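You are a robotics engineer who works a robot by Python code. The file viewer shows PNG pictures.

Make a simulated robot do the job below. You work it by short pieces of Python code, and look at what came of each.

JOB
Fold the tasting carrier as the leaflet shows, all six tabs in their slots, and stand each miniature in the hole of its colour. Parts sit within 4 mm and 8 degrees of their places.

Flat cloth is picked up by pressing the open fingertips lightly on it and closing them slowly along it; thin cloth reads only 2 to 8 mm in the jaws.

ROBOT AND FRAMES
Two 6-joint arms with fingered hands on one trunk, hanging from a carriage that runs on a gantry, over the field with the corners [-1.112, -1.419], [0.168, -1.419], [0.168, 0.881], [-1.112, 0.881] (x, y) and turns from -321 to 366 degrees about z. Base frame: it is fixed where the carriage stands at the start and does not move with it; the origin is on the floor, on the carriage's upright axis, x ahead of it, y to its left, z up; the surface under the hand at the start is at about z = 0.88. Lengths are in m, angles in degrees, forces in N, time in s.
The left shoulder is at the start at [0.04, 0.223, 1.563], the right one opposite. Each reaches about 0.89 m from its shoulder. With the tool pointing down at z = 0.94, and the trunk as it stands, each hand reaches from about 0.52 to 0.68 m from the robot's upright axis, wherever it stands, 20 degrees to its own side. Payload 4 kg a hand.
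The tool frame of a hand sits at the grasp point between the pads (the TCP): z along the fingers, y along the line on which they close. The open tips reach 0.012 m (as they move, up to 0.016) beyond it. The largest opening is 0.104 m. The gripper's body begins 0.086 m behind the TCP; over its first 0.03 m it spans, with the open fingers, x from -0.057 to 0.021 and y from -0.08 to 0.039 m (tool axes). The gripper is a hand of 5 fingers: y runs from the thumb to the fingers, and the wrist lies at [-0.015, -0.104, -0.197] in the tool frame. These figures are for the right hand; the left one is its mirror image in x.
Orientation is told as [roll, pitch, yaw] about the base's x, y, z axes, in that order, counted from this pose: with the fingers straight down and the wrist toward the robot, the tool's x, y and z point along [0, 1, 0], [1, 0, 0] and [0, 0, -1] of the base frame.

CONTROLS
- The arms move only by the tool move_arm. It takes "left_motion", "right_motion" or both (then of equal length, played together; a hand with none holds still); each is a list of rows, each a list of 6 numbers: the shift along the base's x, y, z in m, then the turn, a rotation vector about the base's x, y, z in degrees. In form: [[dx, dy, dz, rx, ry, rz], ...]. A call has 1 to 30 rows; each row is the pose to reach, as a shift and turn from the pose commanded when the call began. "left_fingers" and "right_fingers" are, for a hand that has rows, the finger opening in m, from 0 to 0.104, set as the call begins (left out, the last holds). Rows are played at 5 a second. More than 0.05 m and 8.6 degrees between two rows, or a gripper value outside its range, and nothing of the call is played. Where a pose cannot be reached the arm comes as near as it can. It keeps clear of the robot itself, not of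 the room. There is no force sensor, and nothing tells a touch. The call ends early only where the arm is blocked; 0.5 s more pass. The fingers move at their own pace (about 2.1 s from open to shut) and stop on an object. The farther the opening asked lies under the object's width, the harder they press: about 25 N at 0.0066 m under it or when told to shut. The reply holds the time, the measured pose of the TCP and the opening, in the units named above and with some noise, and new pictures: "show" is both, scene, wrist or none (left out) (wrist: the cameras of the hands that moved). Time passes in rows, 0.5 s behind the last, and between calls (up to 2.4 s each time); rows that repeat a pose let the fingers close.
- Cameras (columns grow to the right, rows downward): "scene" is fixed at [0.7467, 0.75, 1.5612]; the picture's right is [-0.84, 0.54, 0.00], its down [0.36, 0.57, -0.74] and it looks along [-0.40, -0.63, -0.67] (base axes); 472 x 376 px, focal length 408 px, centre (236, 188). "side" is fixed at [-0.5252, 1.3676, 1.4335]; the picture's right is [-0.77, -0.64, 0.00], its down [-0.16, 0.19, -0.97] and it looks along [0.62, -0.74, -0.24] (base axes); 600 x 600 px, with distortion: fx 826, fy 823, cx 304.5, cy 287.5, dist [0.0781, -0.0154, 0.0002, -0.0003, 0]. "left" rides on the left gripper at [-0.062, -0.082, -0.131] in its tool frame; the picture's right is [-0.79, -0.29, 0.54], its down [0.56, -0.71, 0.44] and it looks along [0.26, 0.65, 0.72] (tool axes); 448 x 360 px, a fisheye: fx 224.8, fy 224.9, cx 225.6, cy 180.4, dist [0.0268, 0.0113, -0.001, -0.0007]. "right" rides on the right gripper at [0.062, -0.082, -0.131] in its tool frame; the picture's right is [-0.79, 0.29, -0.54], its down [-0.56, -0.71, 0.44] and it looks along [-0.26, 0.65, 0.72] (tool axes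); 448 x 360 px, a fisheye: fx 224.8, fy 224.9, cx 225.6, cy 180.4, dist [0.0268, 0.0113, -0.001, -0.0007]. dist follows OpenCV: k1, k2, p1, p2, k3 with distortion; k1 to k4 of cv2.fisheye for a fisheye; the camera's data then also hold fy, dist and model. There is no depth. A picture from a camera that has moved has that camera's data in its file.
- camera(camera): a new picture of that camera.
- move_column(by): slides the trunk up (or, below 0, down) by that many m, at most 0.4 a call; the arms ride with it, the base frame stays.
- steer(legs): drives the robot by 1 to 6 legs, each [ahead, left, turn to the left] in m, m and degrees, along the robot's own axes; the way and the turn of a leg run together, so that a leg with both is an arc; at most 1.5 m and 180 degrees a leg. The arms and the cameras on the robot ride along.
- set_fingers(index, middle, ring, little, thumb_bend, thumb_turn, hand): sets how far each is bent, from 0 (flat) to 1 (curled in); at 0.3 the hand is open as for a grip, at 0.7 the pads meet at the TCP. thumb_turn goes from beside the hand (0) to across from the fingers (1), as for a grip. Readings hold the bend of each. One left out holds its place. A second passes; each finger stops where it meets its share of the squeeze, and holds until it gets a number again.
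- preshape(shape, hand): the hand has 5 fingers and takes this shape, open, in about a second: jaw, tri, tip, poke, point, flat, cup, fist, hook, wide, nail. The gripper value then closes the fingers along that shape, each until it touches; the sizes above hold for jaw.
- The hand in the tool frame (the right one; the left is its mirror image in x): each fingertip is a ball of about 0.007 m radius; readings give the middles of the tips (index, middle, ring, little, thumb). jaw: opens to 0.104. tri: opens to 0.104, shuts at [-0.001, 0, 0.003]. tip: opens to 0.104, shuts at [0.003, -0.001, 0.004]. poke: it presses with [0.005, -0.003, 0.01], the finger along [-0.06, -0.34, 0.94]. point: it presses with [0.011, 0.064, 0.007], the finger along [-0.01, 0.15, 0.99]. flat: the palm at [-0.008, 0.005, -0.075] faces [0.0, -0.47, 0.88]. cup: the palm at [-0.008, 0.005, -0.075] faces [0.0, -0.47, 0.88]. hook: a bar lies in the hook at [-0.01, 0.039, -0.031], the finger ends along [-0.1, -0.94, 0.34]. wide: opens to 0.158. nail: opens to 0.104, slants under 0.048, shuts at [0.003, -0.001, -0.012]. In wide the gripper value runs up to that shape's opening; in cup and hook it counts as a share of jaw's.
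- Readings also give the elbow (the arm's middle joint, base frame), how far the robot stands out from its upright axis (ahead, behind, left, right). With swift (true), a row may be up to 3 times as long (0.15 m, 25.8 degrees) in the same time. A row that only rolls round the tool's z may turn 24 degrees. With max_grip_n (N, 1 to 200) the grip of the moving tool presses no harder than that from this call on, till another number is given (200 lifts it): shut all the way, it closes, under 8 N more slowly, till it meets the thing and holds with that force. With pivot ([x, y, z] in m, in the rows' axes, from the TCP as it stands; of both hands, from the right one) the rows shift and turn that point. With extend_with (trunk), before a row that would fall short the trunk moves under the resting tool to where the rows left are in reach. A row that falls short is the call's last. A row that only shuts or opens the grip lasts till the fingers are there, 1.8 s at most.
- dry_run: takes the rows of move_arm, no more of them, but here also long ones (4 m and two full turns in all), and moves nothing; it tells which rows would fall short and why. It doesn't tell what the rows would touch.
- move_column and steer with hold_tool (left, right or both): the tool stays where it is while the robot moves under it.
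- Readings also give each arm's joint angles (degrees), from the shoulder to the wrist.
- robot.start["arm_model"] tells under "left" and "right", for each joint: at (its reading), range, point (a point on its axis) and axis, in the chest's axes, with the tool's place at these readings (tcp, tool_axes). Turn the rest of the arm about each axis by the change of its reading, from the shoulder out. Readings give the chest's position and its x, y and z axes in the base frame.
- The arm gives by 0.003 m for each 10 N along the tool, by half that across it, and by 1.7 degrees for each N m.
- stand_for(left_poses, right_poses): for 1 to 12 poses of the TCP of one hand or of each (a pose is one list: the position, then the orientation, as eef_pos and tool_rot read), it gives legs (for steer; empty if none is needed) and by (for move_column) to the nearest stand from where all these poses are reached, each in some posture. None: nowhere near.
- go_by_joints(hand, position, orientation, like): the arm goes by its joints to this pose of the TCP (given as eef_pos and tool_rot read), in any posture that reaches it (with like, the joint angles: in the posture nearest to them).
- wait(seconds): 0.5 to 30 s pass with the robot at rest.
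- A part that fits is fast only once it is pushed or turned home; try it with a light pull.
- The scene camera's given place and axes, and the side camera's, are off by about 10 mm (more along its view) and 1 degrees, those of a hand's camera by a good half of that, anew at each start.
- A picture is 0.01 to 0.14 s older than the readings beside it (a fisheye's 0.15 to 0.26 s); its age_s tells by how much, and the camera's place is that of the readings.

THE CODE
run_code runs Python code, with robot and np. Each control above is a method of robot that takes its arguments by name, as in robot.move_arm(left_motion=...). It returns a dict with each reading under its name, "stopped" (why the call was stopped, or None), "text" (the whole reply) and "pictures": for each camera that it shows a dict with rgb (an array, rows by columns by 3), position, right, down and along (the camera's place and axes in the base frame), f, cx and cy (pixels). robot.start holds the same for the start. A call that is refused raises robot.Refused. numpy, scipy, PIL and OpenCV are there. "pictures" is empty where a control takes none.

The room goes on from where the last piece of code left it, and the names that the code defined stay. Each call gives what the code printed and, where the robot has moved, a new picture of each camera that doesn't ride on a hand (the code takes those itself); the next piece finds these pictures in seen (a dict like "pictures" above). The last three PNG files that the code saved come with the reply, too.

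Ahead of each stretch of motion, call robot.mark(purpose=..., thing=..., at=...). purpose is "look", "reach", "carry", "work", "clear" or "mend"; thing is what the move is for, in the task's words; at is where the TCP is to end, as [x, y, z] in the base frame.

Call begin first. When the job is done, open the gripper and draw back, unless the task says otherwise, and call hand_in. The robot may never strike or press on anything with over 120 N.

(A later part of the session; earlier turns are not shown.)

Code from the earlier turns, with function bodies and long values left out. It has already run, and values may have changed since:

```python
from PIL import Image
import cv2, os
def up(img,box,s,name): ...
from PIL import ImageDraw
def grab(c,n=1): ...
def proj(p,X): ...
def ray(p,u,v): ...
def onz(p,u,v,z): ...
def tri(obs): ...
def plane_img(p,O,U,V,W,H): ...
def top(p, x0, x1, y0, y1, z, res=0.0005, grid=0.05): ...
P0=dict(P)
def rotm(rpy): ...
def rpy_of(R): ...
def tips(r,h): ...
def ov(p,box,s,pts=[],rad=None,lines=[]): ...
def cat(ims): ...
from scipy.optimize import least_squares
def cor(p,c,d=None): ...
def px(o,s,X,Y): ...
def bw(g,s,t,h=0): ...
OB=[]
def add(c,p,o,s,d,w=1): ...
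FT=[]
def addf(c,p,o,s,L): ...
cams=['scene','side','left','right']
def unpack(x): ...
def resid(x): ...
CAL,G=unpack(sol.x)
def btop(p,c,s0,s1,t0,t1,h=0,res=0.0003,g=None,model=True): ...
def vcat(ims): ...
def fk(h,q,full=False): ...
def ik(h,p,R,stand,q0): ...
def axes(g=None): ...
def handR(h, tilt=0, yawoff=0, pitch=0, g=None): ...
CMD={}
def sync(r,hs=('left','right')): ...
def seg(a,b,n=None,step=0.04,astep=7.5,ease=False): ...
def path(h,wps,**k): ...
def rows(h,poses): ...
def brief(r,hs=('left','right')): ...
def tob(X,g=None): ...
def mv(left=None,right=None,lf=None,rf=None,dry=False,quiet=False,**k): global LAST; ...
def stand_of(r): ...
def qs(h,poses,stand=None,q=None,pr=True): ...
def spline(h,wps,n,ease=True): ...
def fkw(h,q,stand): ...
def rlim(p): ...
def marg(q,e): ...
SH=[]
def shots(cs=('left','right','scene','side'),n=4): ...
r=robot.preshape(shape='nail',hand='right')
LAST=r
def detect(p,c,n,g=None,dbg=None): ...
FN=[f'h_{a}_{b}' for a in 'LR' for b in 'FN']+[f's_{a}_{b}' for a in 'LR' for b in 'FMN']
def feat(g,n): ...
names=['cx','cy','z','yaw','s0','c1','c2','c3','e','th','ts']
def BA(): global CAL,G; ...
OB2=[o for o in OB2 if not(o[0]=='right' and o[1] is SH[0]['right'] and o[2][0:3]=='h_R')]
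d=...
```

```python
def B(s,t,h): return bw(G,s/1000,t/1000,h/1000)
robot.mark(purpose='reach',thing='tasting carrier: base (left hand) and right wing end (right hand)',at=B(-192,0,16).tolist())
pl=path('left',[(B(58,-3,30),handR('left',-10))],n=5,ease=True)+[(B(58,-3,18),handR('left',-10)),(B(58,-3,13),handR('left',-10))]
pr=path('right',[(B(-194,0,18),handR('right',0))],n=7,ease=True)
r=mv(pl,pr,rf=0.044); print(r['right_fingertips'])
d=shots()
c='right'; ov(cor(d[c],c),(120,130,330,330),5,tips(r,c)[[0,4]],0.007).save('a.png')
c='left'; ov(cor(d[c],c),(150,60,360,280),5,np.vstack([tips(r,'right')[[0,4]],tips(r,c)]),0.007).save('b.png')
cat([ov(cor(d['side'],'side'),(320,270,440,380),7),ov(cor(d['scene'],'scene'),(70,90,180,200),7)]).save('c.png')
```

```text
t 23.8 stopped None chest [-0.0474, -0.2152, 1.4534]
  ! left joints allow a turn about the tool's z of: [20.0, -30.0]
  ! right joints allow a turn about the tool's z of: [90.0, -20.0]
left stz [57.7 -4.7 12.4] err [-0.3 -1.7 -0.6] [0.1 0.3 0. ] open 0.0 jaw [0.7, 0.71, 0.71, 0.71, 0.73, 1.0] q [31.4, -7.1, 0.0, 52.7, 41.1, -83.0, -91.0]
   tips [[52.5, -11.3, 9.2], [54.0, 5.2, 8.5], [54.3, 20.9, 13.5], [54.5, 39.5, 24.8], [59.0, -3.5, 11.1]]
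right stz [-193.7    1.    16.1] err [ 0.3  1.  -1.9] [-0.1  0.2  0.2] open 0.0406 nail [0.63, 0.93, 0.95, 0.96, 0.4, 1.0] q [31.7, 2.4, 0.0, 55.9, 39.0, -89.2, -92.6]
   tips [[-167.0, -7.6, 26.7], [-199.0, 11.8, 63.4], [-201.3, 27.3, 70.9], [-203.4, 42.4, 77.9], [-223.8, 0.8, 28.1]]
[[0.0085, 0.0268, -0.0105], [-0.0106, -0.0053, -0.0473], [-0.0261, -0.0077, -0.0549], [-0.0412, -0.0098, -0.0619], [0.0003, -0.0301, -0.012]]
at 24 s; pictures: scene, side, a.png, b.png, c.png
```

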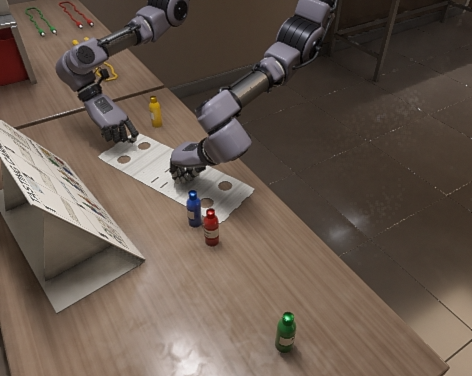

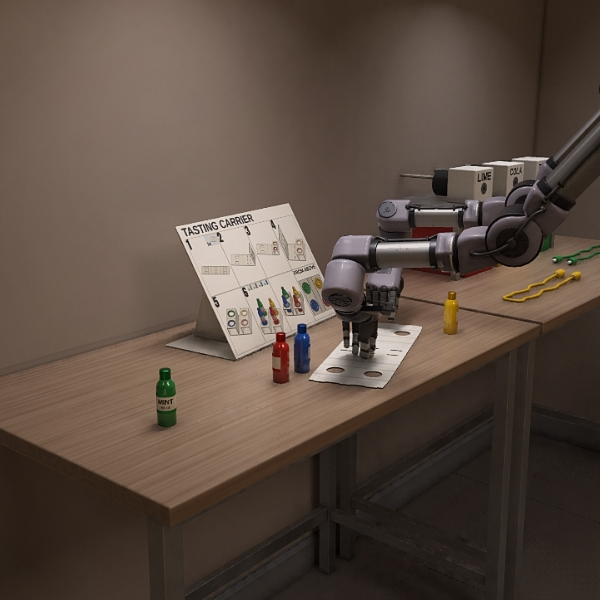

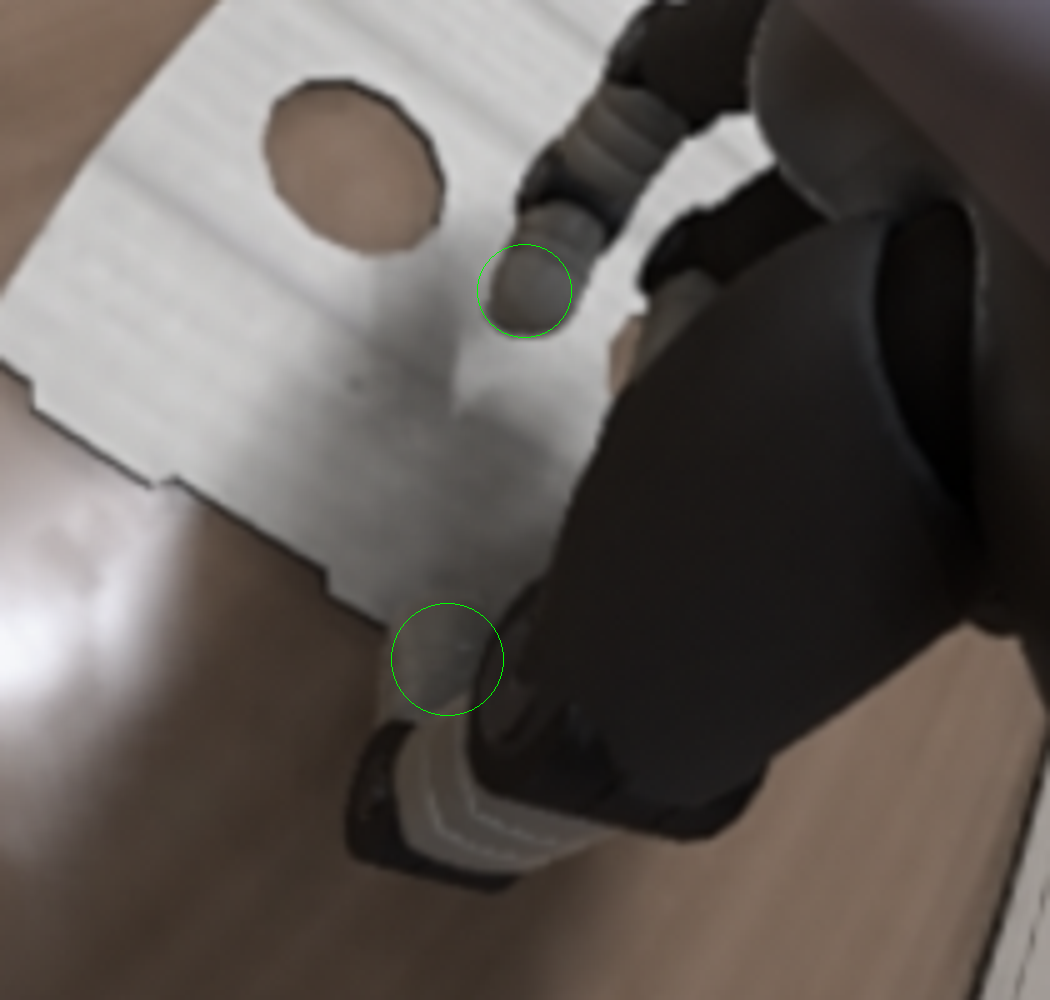

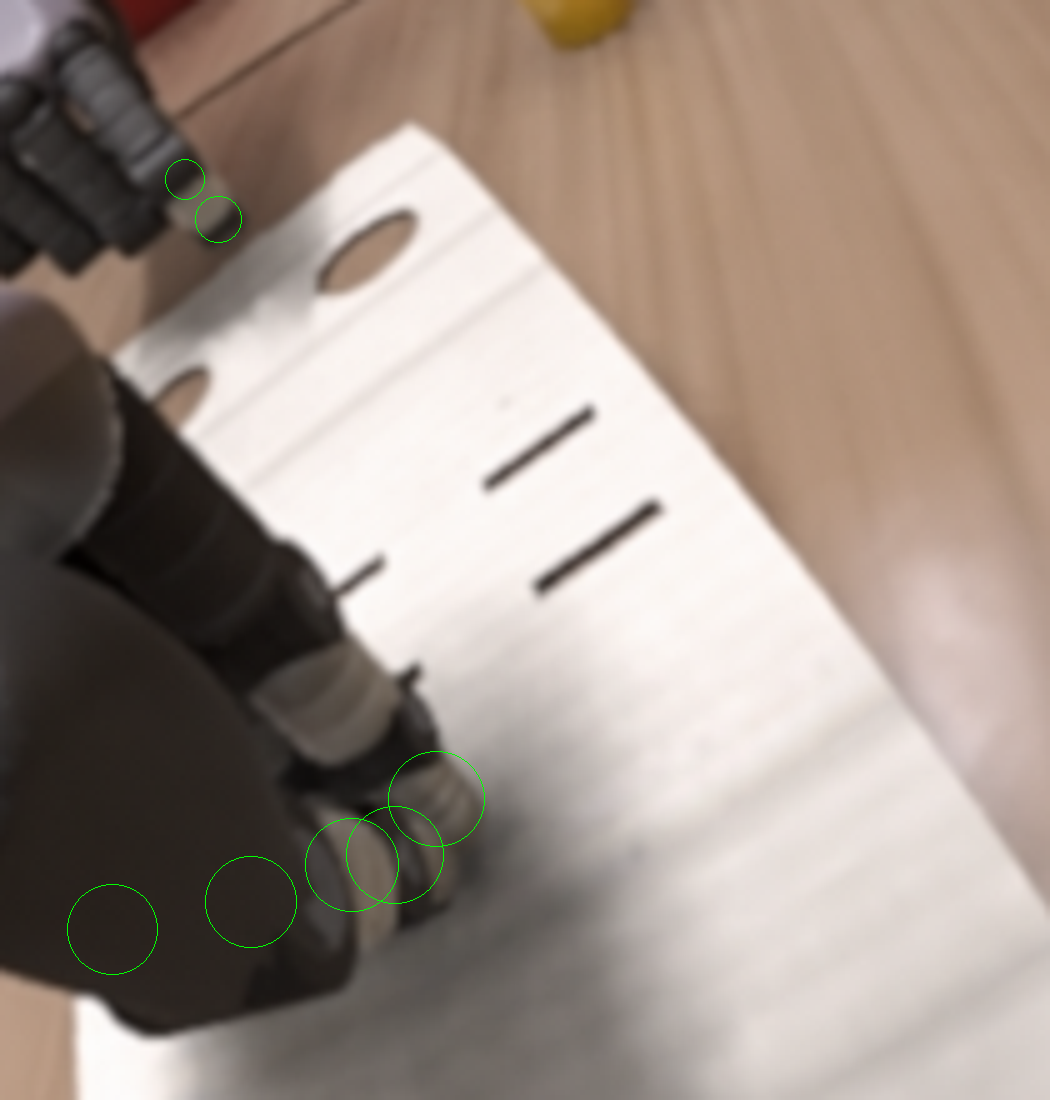

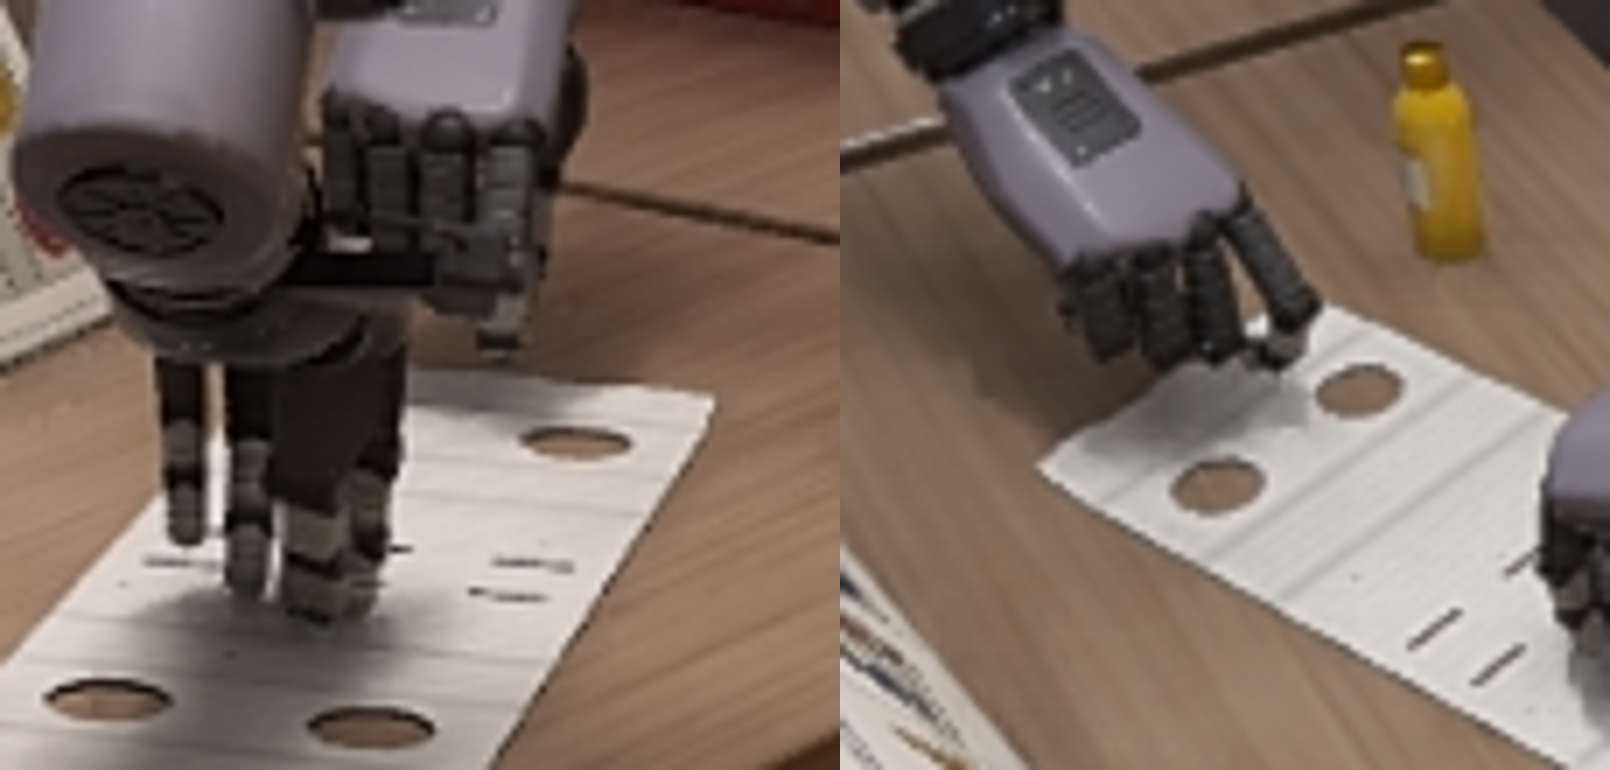

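```python
def fixcmd(h,k=1.0,r=None):
    r=r or LAST; p,R=CMD[h]; CMD[h]=(p+k*(np.array(r[h+'_eef_pos'])-p),R)
fixcmd('left',0.8); fixcmd('right',0.8)
def place(pt,X,R): return (np.asarray(X)-R@np.asarray(pt),R)
TH=np.array(LAST['right_fingertips'][4]); IX=np.array(LAST['right_fingertips'][0])
R=handR('right',-7)
tg=place(TH,B(-221,0,6.5),R); print(tob(tg[0]+R@IX)*1000)
pr=path('right',[tg],n=4,ease=True)
pl=path('left',[(B(58,-4,8),handR('left',-10))],n=4)
r=mv(pl,pr); print(r['right_fingertips'],r['left_fingertips'])
```

```text
[-164.34131996   -8.2          11.94554641]
t 25.2 stopped None chest [-0.0472, -0.215, 1.4533]
  ! left joints allow a turn about the tool's z of: [20.0, -40.0]
  ! right joints allow a turn about the tool's z of: [110.0, -10.0]
left stz [59.1 -2.8 11.7] err [1.1 1.2 3.7] [-0.1 -0.1 -0. ] open 0.0 jaw [0.7, 0.71, 0.71, 0.71, 0.74, 1.0] q [31.4, -7.0, 0.0, 52.5, 41.5, -82.8, -91.5]
   tips [[53.9, -9.4, 8.5], [56.0, 7.0, 10.2], [55.7, 22.8, 13.0], [55.9, 41.4, 24.4], [59.2, -2.0, 11.1]]
right stz [-189.5    0.3    0. ] err [0.2 0.  1.8] [ 0.2 -0.   0. ] open 0.0416 nail [0.63, 0.93, 0.95, 0.96, 0.41, 1.0] q [34.8, 4.8, 0.0, 45.5, 48.2, -85.7, -99.3]
   tips [[-163.4, -7.5, 13.8], [-200.7, 10.9, 46.3], [-204.0, 26.4, 53.6], [-206.9, 41.4, 60.3], [-221.2, 0.0, 8.9]]
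[[0.0078, 0.0276, -0.0104], [-0.0106, -0.0053, -0.0473], [-0.0261, -0.0077, -0.0549], [-0.0412, -0.0098, -0.0619], [0.0003, -0.0304, -0.0128]] [[-0.0066, 0.0046, 0.0041], [0.0098, 0.0028, 0.0021], [0.0256, 0.0036, -0.0006], [0.0442, 0.0053, -0.0118], [0.0008, -0.0002, 0.0006]]
at 25 s; pictures: scene, side
```

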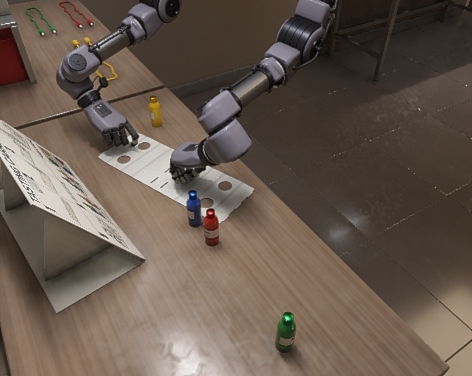

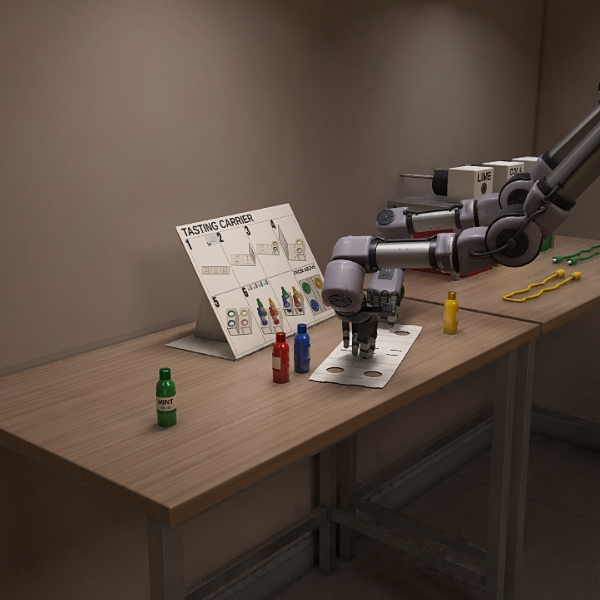

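```python
def look(c,box,s,n=4,hands=None,lines=[]):
    p=grab(c,n); pts=[] if hands is None else np.vstack([tips(LAST,h)[[0,4]] for h in hands])
    SH.append({c:p,'r':LAST})
    return ov(cor(p,c),box,s,pts,0.007,lines=lines)
look('right',(130,130,300,320),5,hands=['right'],lines=[[B(-213.5,-12,0),B(-213.5,12,0)],[B(-172,-75,0),B(-172,75,0)]]).save('a.png')
cat([look('left',(150,70,260,160),8),look('scene',(90,110,170,180),10)]).save('b.png')
```

```text
at 25 s; pictures: a.png, b.png
```

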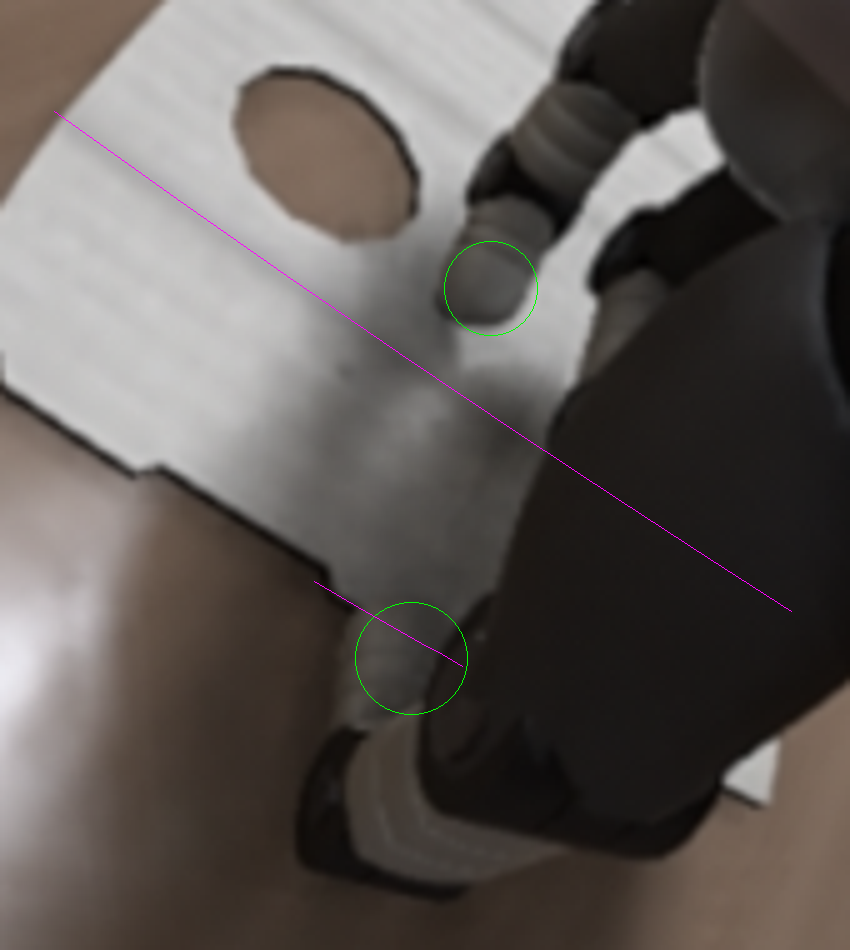

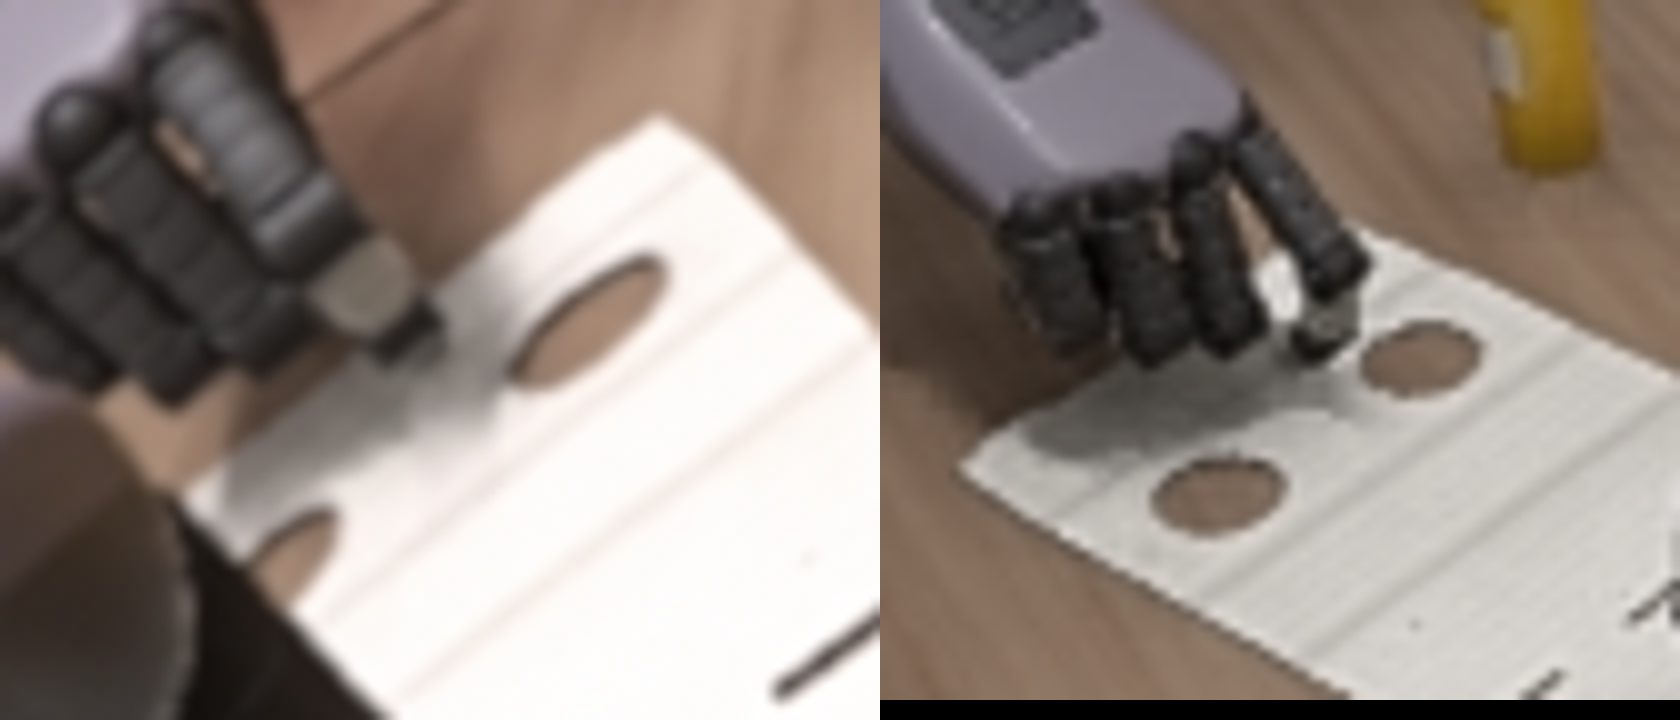

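```python
robot.mark(purpose='work',thing='tasting carrier: right wing, end panel',at=B(-175,0,15).tolist())
tg=place(TH,B(-213,0,7.3),R)
r=mv(None,path('right',[tg],n=4)); print(r['right_fingertips'][0],r['right_fingertips'][4])
look('right',(130,130,300,320),5,hands=['right'],lines=[[B(-213.5,-12,0),B(-213.5,12,0)],[B(-172,-75,0),B(-172,75,0)]]).save('a.png')
```

```text
t 26.4 stopped None chest [-0.0473, -0.215, 1.4533]
  ! right joints allow a turn about the tool's z of: [100.0, -10.0]
right stz [-180.5   -0.8   -0.3] err [ 1.2 -1.1  0.7] [0.1 0.2 0.1] open 0.0417 nail [0.63, 0.93, 0.95, 0.96, 0.41, 1.0] q [34.3, 4.0, 0.0, 46.7, 47.5, -85.7, -98.4]
   tips [[-154.4, -8.6, 13.5], [-191.6, 9.9, 46.0], [-195.0, 25.4, 53.2], [-197.9, 40.5, 59.8], [-212.2, -1.1, 8.6]]
[0.0078, 0.0276, -0.0104] [0.0003, -0.0304, -0.0128]
at 26 s; pictures: scene, side, a.png
```

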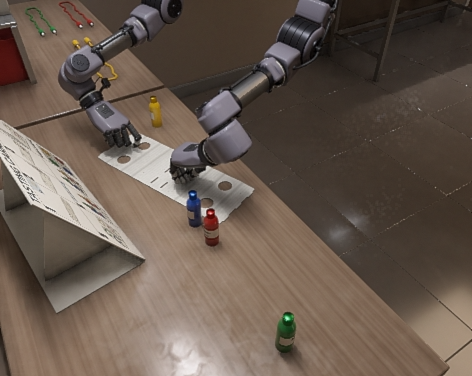

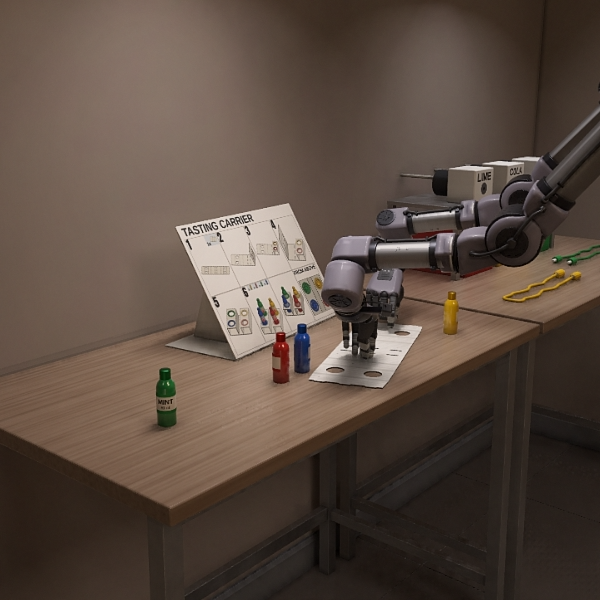

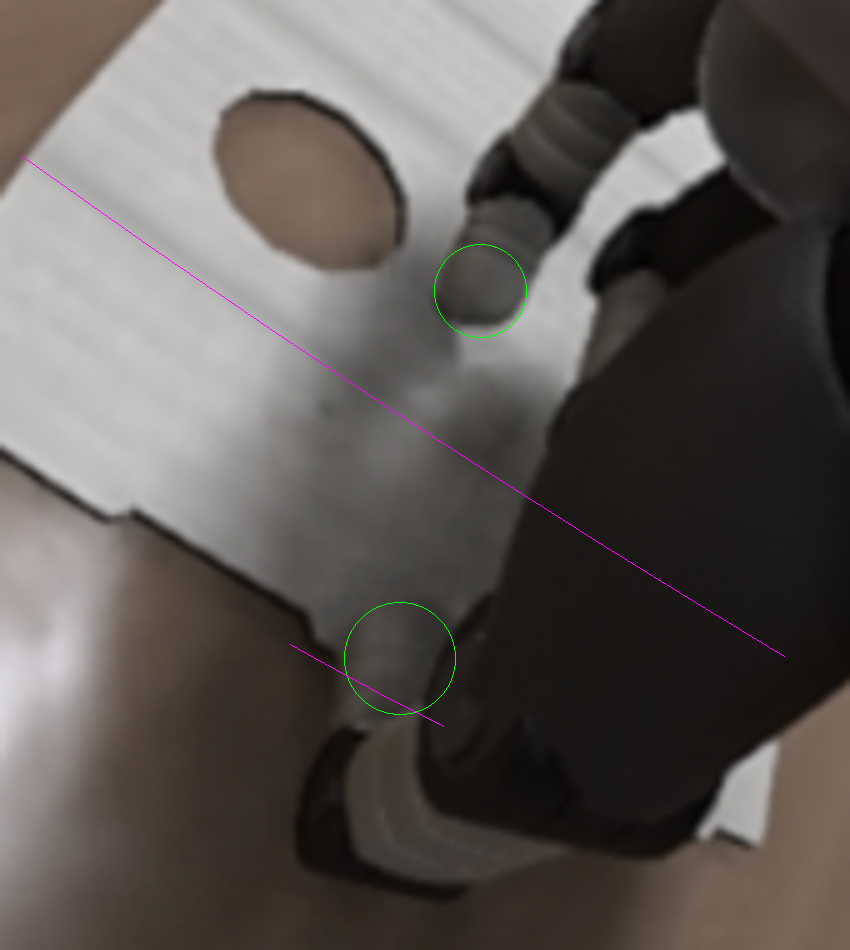

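```python
from scipy.ndimage import map_coordinates, gaussian_filter
def edgepts(g,which):
    E=[] # (s,t, normal s,t pointing off the board)
    for sg in(-1,1):
        for tg in(-1,1):
            for a in np.arange(0,360,12)+6:
                a=np.radians(a); E.append((sg*0.143+0.0175*np.cos(a),tg*0.038+0.0175*np.sin(a),-np.cos(a),-np.sin(a),'h'))
        for t in np.r_[np.arange(-0.034,-0.014,0.003),np.arange(0.016,0.036,0.003)]: E.append((sg*0.2105,t,sg,0,'e'))
        for t0 in(-0.05,0,0.05):
            for t in np.arange(-0.008,0.009,0.004): E.append((sg*0.2135,t0+t,sg,0,'t'))
    for tg in(-1,1):
        for s in np.arange(-0.165,0.166,0.005): E.append((s,tg*0.075,0,tg,'w'))
    return [e for e in E if e[4] in which]
def fitcam(p,c,which='hetw',srange=(-1,1),rng=0.004,free_rot=False,show=None,g=None):
    g=g or G; E=[e for e in edgepts(g,which) if srange[0]<e[0]<srange[1]]; es,et=axes(g)
    X=np.array([bw(g,e[0],e[1]) for e in E]); N=np.array([es*e[2]+et*e[3] for e in E])
    bl=p['rgb'][...,2].astype(float); pc=cor(p,c); off=np.zeros(3)
    for it in range(3):
        ds=np.linspace(-rng,rng,41); pts=X[:,None]+off+N[:,None]*ds[None,:,None]
        uv=proj(pc,pts); v=map_coordinates(bl,[uv[...,1],uv[...,0]],order=3,mode='constant')
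        gr=-np.gradient(v,axis=1); k=np.argmax(gr[:,2:-2],1)+2; ii=np.arange(len(X))
        ok=(v[:,0]>80)&(v[:,:8].mean(1)-v[:,-8:].mean(1)>25)&(v[:,-1]>32)&(k>2)&(k<38)&(uv[:,20,0]>3)&(uv[:,20,0]<444)&(uv[:,20,1]>3)&(uv[:,20,1]<356)
        obs=uv[ii,k]; 
        tn=proj(pc,X+off+np.cross([0,0,1],N)*1e-3)-proj(pc,X+off); nn=np.c_[-tn[:,1],tn[:,0]]; nn/=np.linalg.norm(nn,axis=1)[:,None]
        f=lambda o:((proj(pc,X+o)-obs)*nn).sum(1)[ok]
        s=least_squares(f,off,x_scale=1e-3,loss='cauchy',f_scale=0.4); off=s.x
    return np.array([off@es,off@et,off[2]])*1000,int(ok.sum()),float(np.median(np.abs(s.fun)))
for d in SH:
    if 'right' in d:
        o=fitcam(d['right'],'right',srange=(-1,0)); print('right',np.round(o[0],1),o[1:], np.round(tob(tips(d['r'],'right')[4])*1000-o[0],1))
    if 'left' in d:
        o=fitcam(d['left'],'left'); print('left',np.round(o[0],1),o[1:], np.round(tob(tips(d['r'],'left')[0])*1000-o[0],1))
```

```text
right [0.7 0.4 1.4] (138, 0.11834554364672656) [-262.3   -4.7  216.2]
left [1.  0.2 0.4] (249, 0.13958935149967827) [ 66.9  -5.4 225.1]
right [-0.  -0.2 -1.4] (112, 0.15495332196230846) [-262.9   -3.7  110.1]
left [ 0.4 -0.2  0.1] (210, 0.11909018358327927) [ 66.8  -3.3 116.4]
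right [ 0.8  2.2 -0.5] (81, 0.15233386447012043) [-224.7   -1.3   28.7]
left [-0.8  1.2 -1.5] (176, 0.23483872243848408) [ 53.3 -12.5  10.7]
right [ 0.4  1.2 -0.8] (77, 0.14870785561726596) [-221.7   -1.2    9.8]
left [-1.   2.7 -0.2] (173, 0.309083752551693) [ 54.8 -12.1   8.6]
right [1.9 0.6 0.6] (74, 0.021796090099216237) [-214.1   -1.7    8. ]
at 26 s; pictures: none, as the robot has not moved
```

```python
pr=path('right',[place(TH,B(-220,0,7.3),R),place(TH,B(-220,0,3.8),R)],n=2)
r=mv(None,pr); print(r['right_fingertips'][0],r['right_fingertips'][4])
look('right',(130,130,300,320),5,hands=['right'],lines=[[B(-213.5,-12,0),B(-213.5,12,0)],[B(-172,-75,0),B(-172,75,0)]]).save('a.png')
o=fitcam(SH[-1]['right'],'right',srange=(-1,0)); print(o,np.round(tob(tips(r,'right')[4])*1000-o[0],1))
```

```text
t 27.5 stopped None chest [-0.0472, -0.2151, 1.4534]
  ! right joints allow a turn about the tool's z of: [110.0, -10.0]
right stz [-188.7    0.9   -2.5] err [-0.1  0.6  2. ] [0.1 0.1 0.1] open 0.0416 nail [0.63, 0.93, 0.95, 0.96, 0.41, 1.0] q [35.3, 4.6, 0.0, 44.3, 48.0, -85.2, -99.7]
   tips [[-162.6, -6.9, 11.3], [-199.8, 11.6, 43.8], [-203.1, 27.1, 51.0], [-206.1, 42.2, 57.7], [-219.0, -0.9, 7.9]]
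[0.0078, 0.0276, -0.0104] [0.0018, -0.0288, -0.014]
(array([-0.88039724,  0.60317804, -0.10804597]), 76, 0.10171283776545262) [-218.2   -1.5    8. ]
at 28 s; pictures: scene, side, a.png
```

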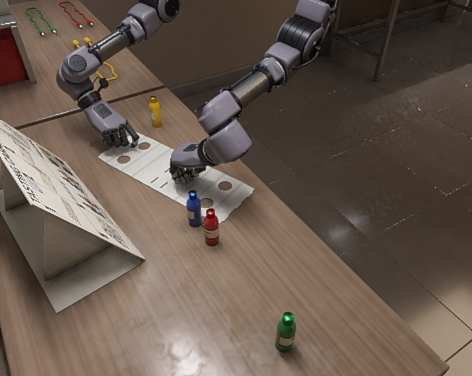

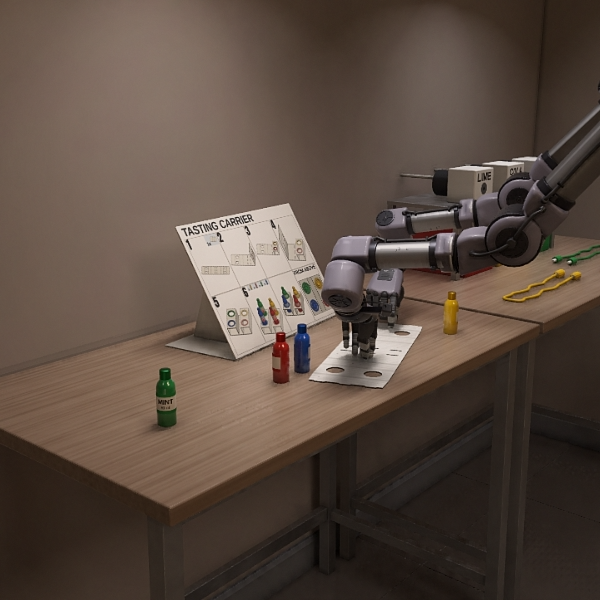

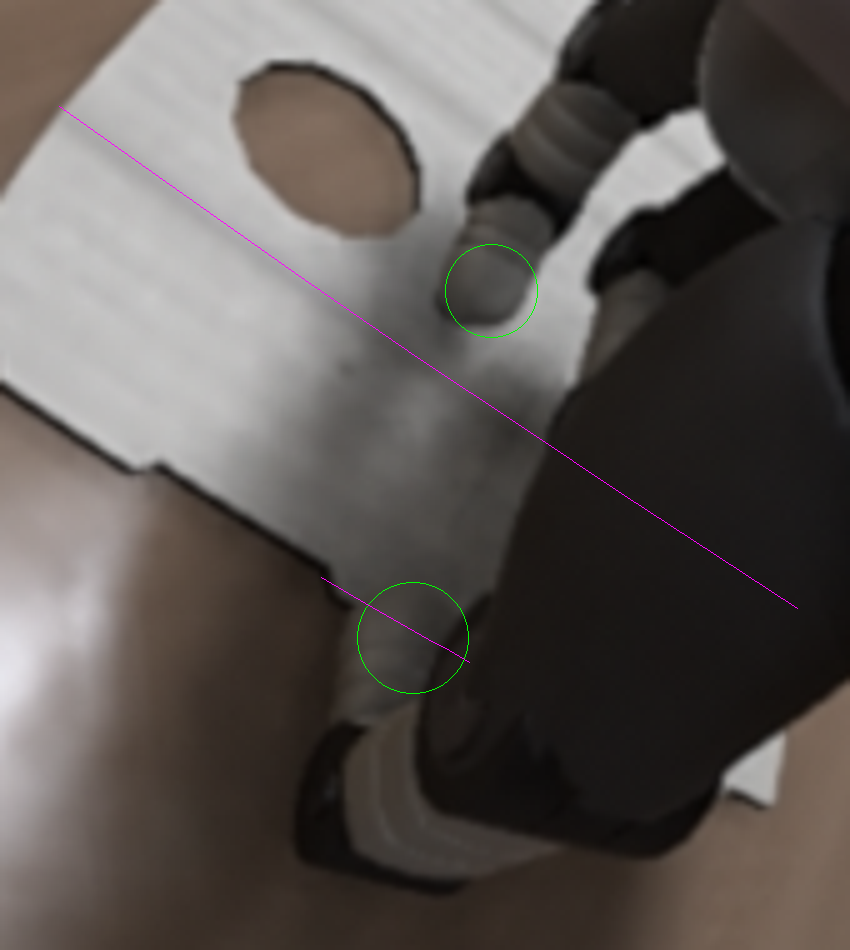

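```python
pr=path('right',[place(TH,B(-209,0,4.8),R)],n=5)
r=mv(None,pr); print(r['right_fingertips'][0],r['right_fingertips'][4])
look('right',(130,130,300,320),5,hands=['right'],lines=[[B(-213.5,-12,0),B(-213.5,12,0)],[B(-172,-75,0),B(-172,75,0)]]).save('a.png')
o=fitcam(SH[-1]['right'],'right',srange=(-1,0)); print(o,np.round(tob(tips(r,'right')[4])*1000-o[0],1))
cat([look('left',(150,70,260,160),8),look('side',(350,305,430,350),10)]).save('b.png')
print(fitcam(SH[-2]['left'],'left'))
```

```text
t 29.0 stopped None chest [-0.047, -0.2153, 1.4534]
  ! right joints allow a turn about the tool's z of: [100.0, -10.0]
right stz [-179.7    2.6    1.1] err [-2.1  2.3  4.6] [-0.3 -0.1  0.1] open 0.0457 nail [0.63, 0.93, 0.95, 0.96, 0.39, 1.0] q [34.7, 3.6, 0.0, 45.9, 46.8, -85.2, -98.4]
   tips [[-153.5, -5.3, 14.7], [-190.5, 13.2, 47.5], [-193.7, 28.7, 54.8], [-196.6, 43.9, 61.5], [-212.4, 2.6, 10.5]]
[0.0078, 0.0276, -0.0104] [0.0001, -0.0314, -0.0131]
(array([-0.45358813,  1.18083296,  0.7674986 ]), 77, 0.017818421818009307) [-212.     1.4    9.7]
(array([-0.9217831 ,  2.76086833,  0.00742306]), 171, 0.34311722361221786)
at 29 s; pictures: scene, side, a.png, b.png
```

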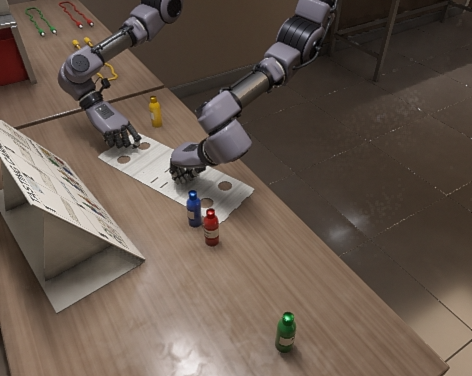

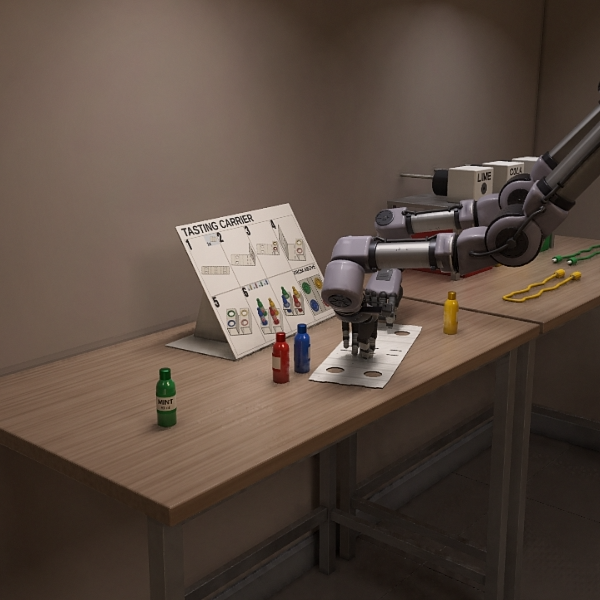

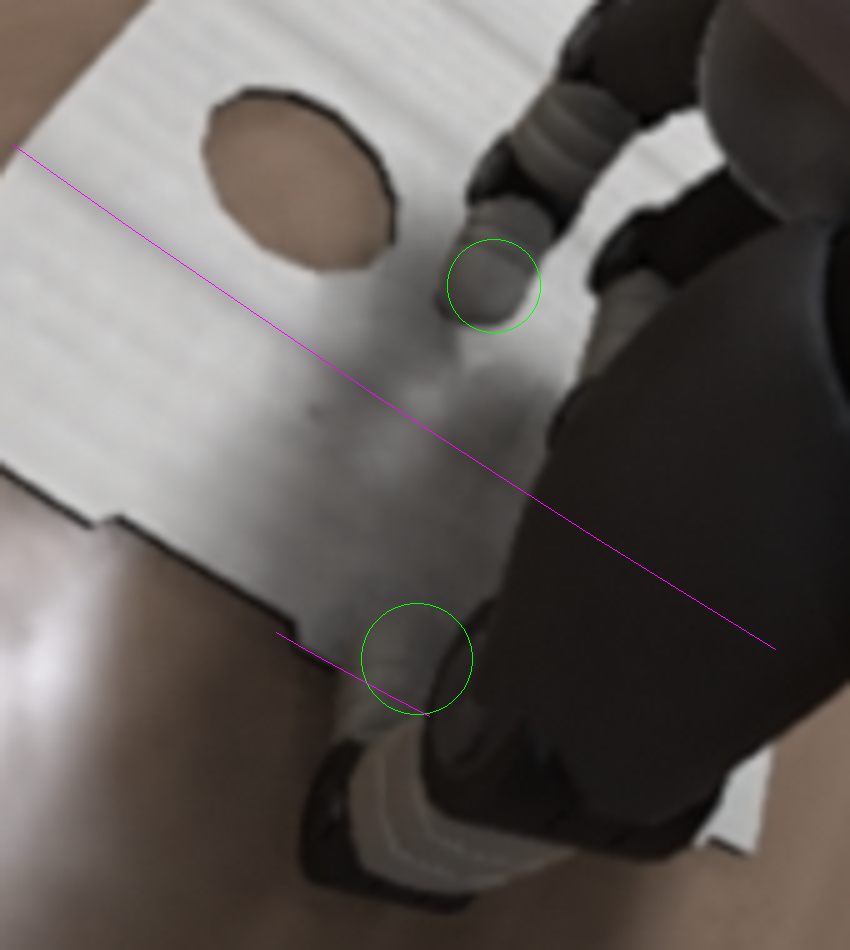

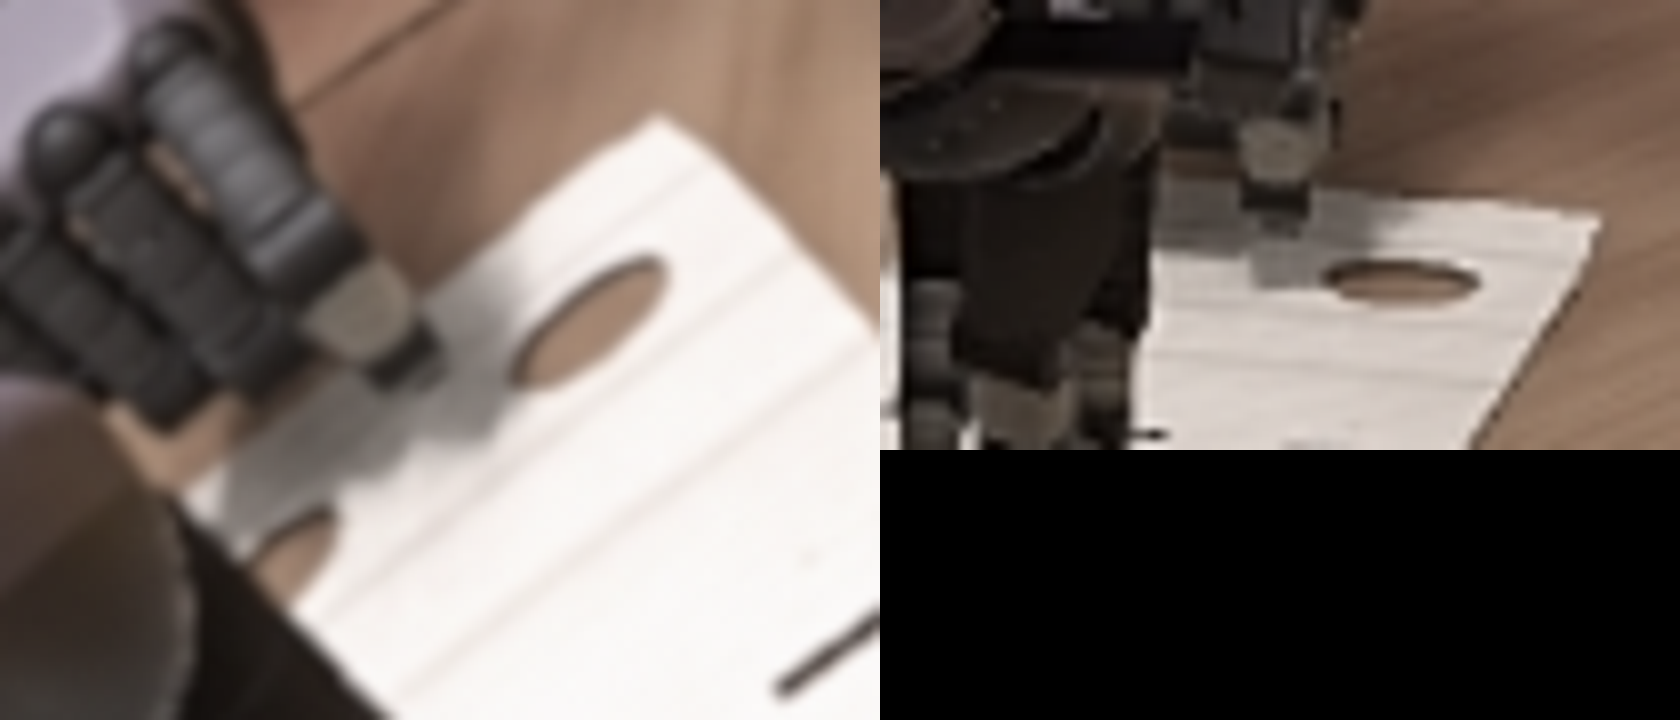

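```python
def toolcam(p,c,r):
    pc=cor(p,c); R=rotm(r[c+'_tool_rot']); q=dict(pc); q['position']=R.T@(pc['position']-np.array(r[c+'_eef_pos']))
    for k in('right','down','along'): q[k]=R.T@pc[k]
    return q
TC={c:None for c in('left','right')}
for c in TC:
    L=[toolcam(d[c],c,d['r']) for d in SH if c in d]
    q=dict(L[0])
    for k in('position','right','down','along'): q[k]=np.mean([l[k] for l in L],0)
    TC[c]=q; print(c,q['position'],np.std([l['position'] for l in L],0))
def sideview(p,c,x,y0=-0.09,y1=0.07,z0=-0.06,z1=0.03,res=0.00015,pts=[]):
    q=dict(TC[c]); q['rgb']=np.clip(255*(p['rgb']/255.)**0.6,0,255).astype(np.uint8)
    im=Image.fromarray(plane_img(q,[x,y0,z0],[0,res,0],[0,0,res],int((y1-y0)/res),int((z1-z0)/res))); d=ImageDraw.Draw(im)
    for y in np.arange(round(y0*100),y1*100):
        for z in np.arange(round(z0*100),z1*100):
            a,b=(y/100-y0)/res,(z/100-z0)/res; d.ellipse([a-1,b-1,a+1,b+1],fill=(255,0,255))
            if z==round(z0*100)+1: d.text((a,b),'%d'%(y*10),fill=(0,255,255))
            if y==round(y0*100)+1: d.text((a,b),'%d'%(z*10),fill=(0,255,255))
    for X in pts:
        a,b=(X[1]-y0)/res,(X[2]-z0)/res; d.ellipse([a-3,b-3,a+3,b+3],outline=(0,255,0))
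    return im
g=lambda im:Image.fromarray(np.clip(255*(np.asarray(im)/255.)**0.6,0,255).astype(np.uint8))
cat([g(ov(SH[1]['right'],(160,265,220,330),10)),g(ov(P0['right'],(160,265,220,330),10))]).save('a.png')
cat([g(ov(P0['side'],(305,225,335,258),22)),g(ov(SH[1]['left'],(195,92,225,125),22))]).save('b.png')
vcat([sideview(SH[1]['right'],'right',0.0,pts=SH[1]['r']['right_fingertips']),sideview(SH[2]['right'],'right',0.0,pts=SH[2]['r']['right_fingertips'])]).save('c.png')
```

```text
left [-0.0576916  -0.07750102 -0.12895799] [0.00123241 0.00096028 0.00065071]
right [ 0.05495645 -0.07855237 -0.13322805] [0.00091509 0.00078298 0.00090509]
at 29 s; pictures: a.png, b.png, c.png
```

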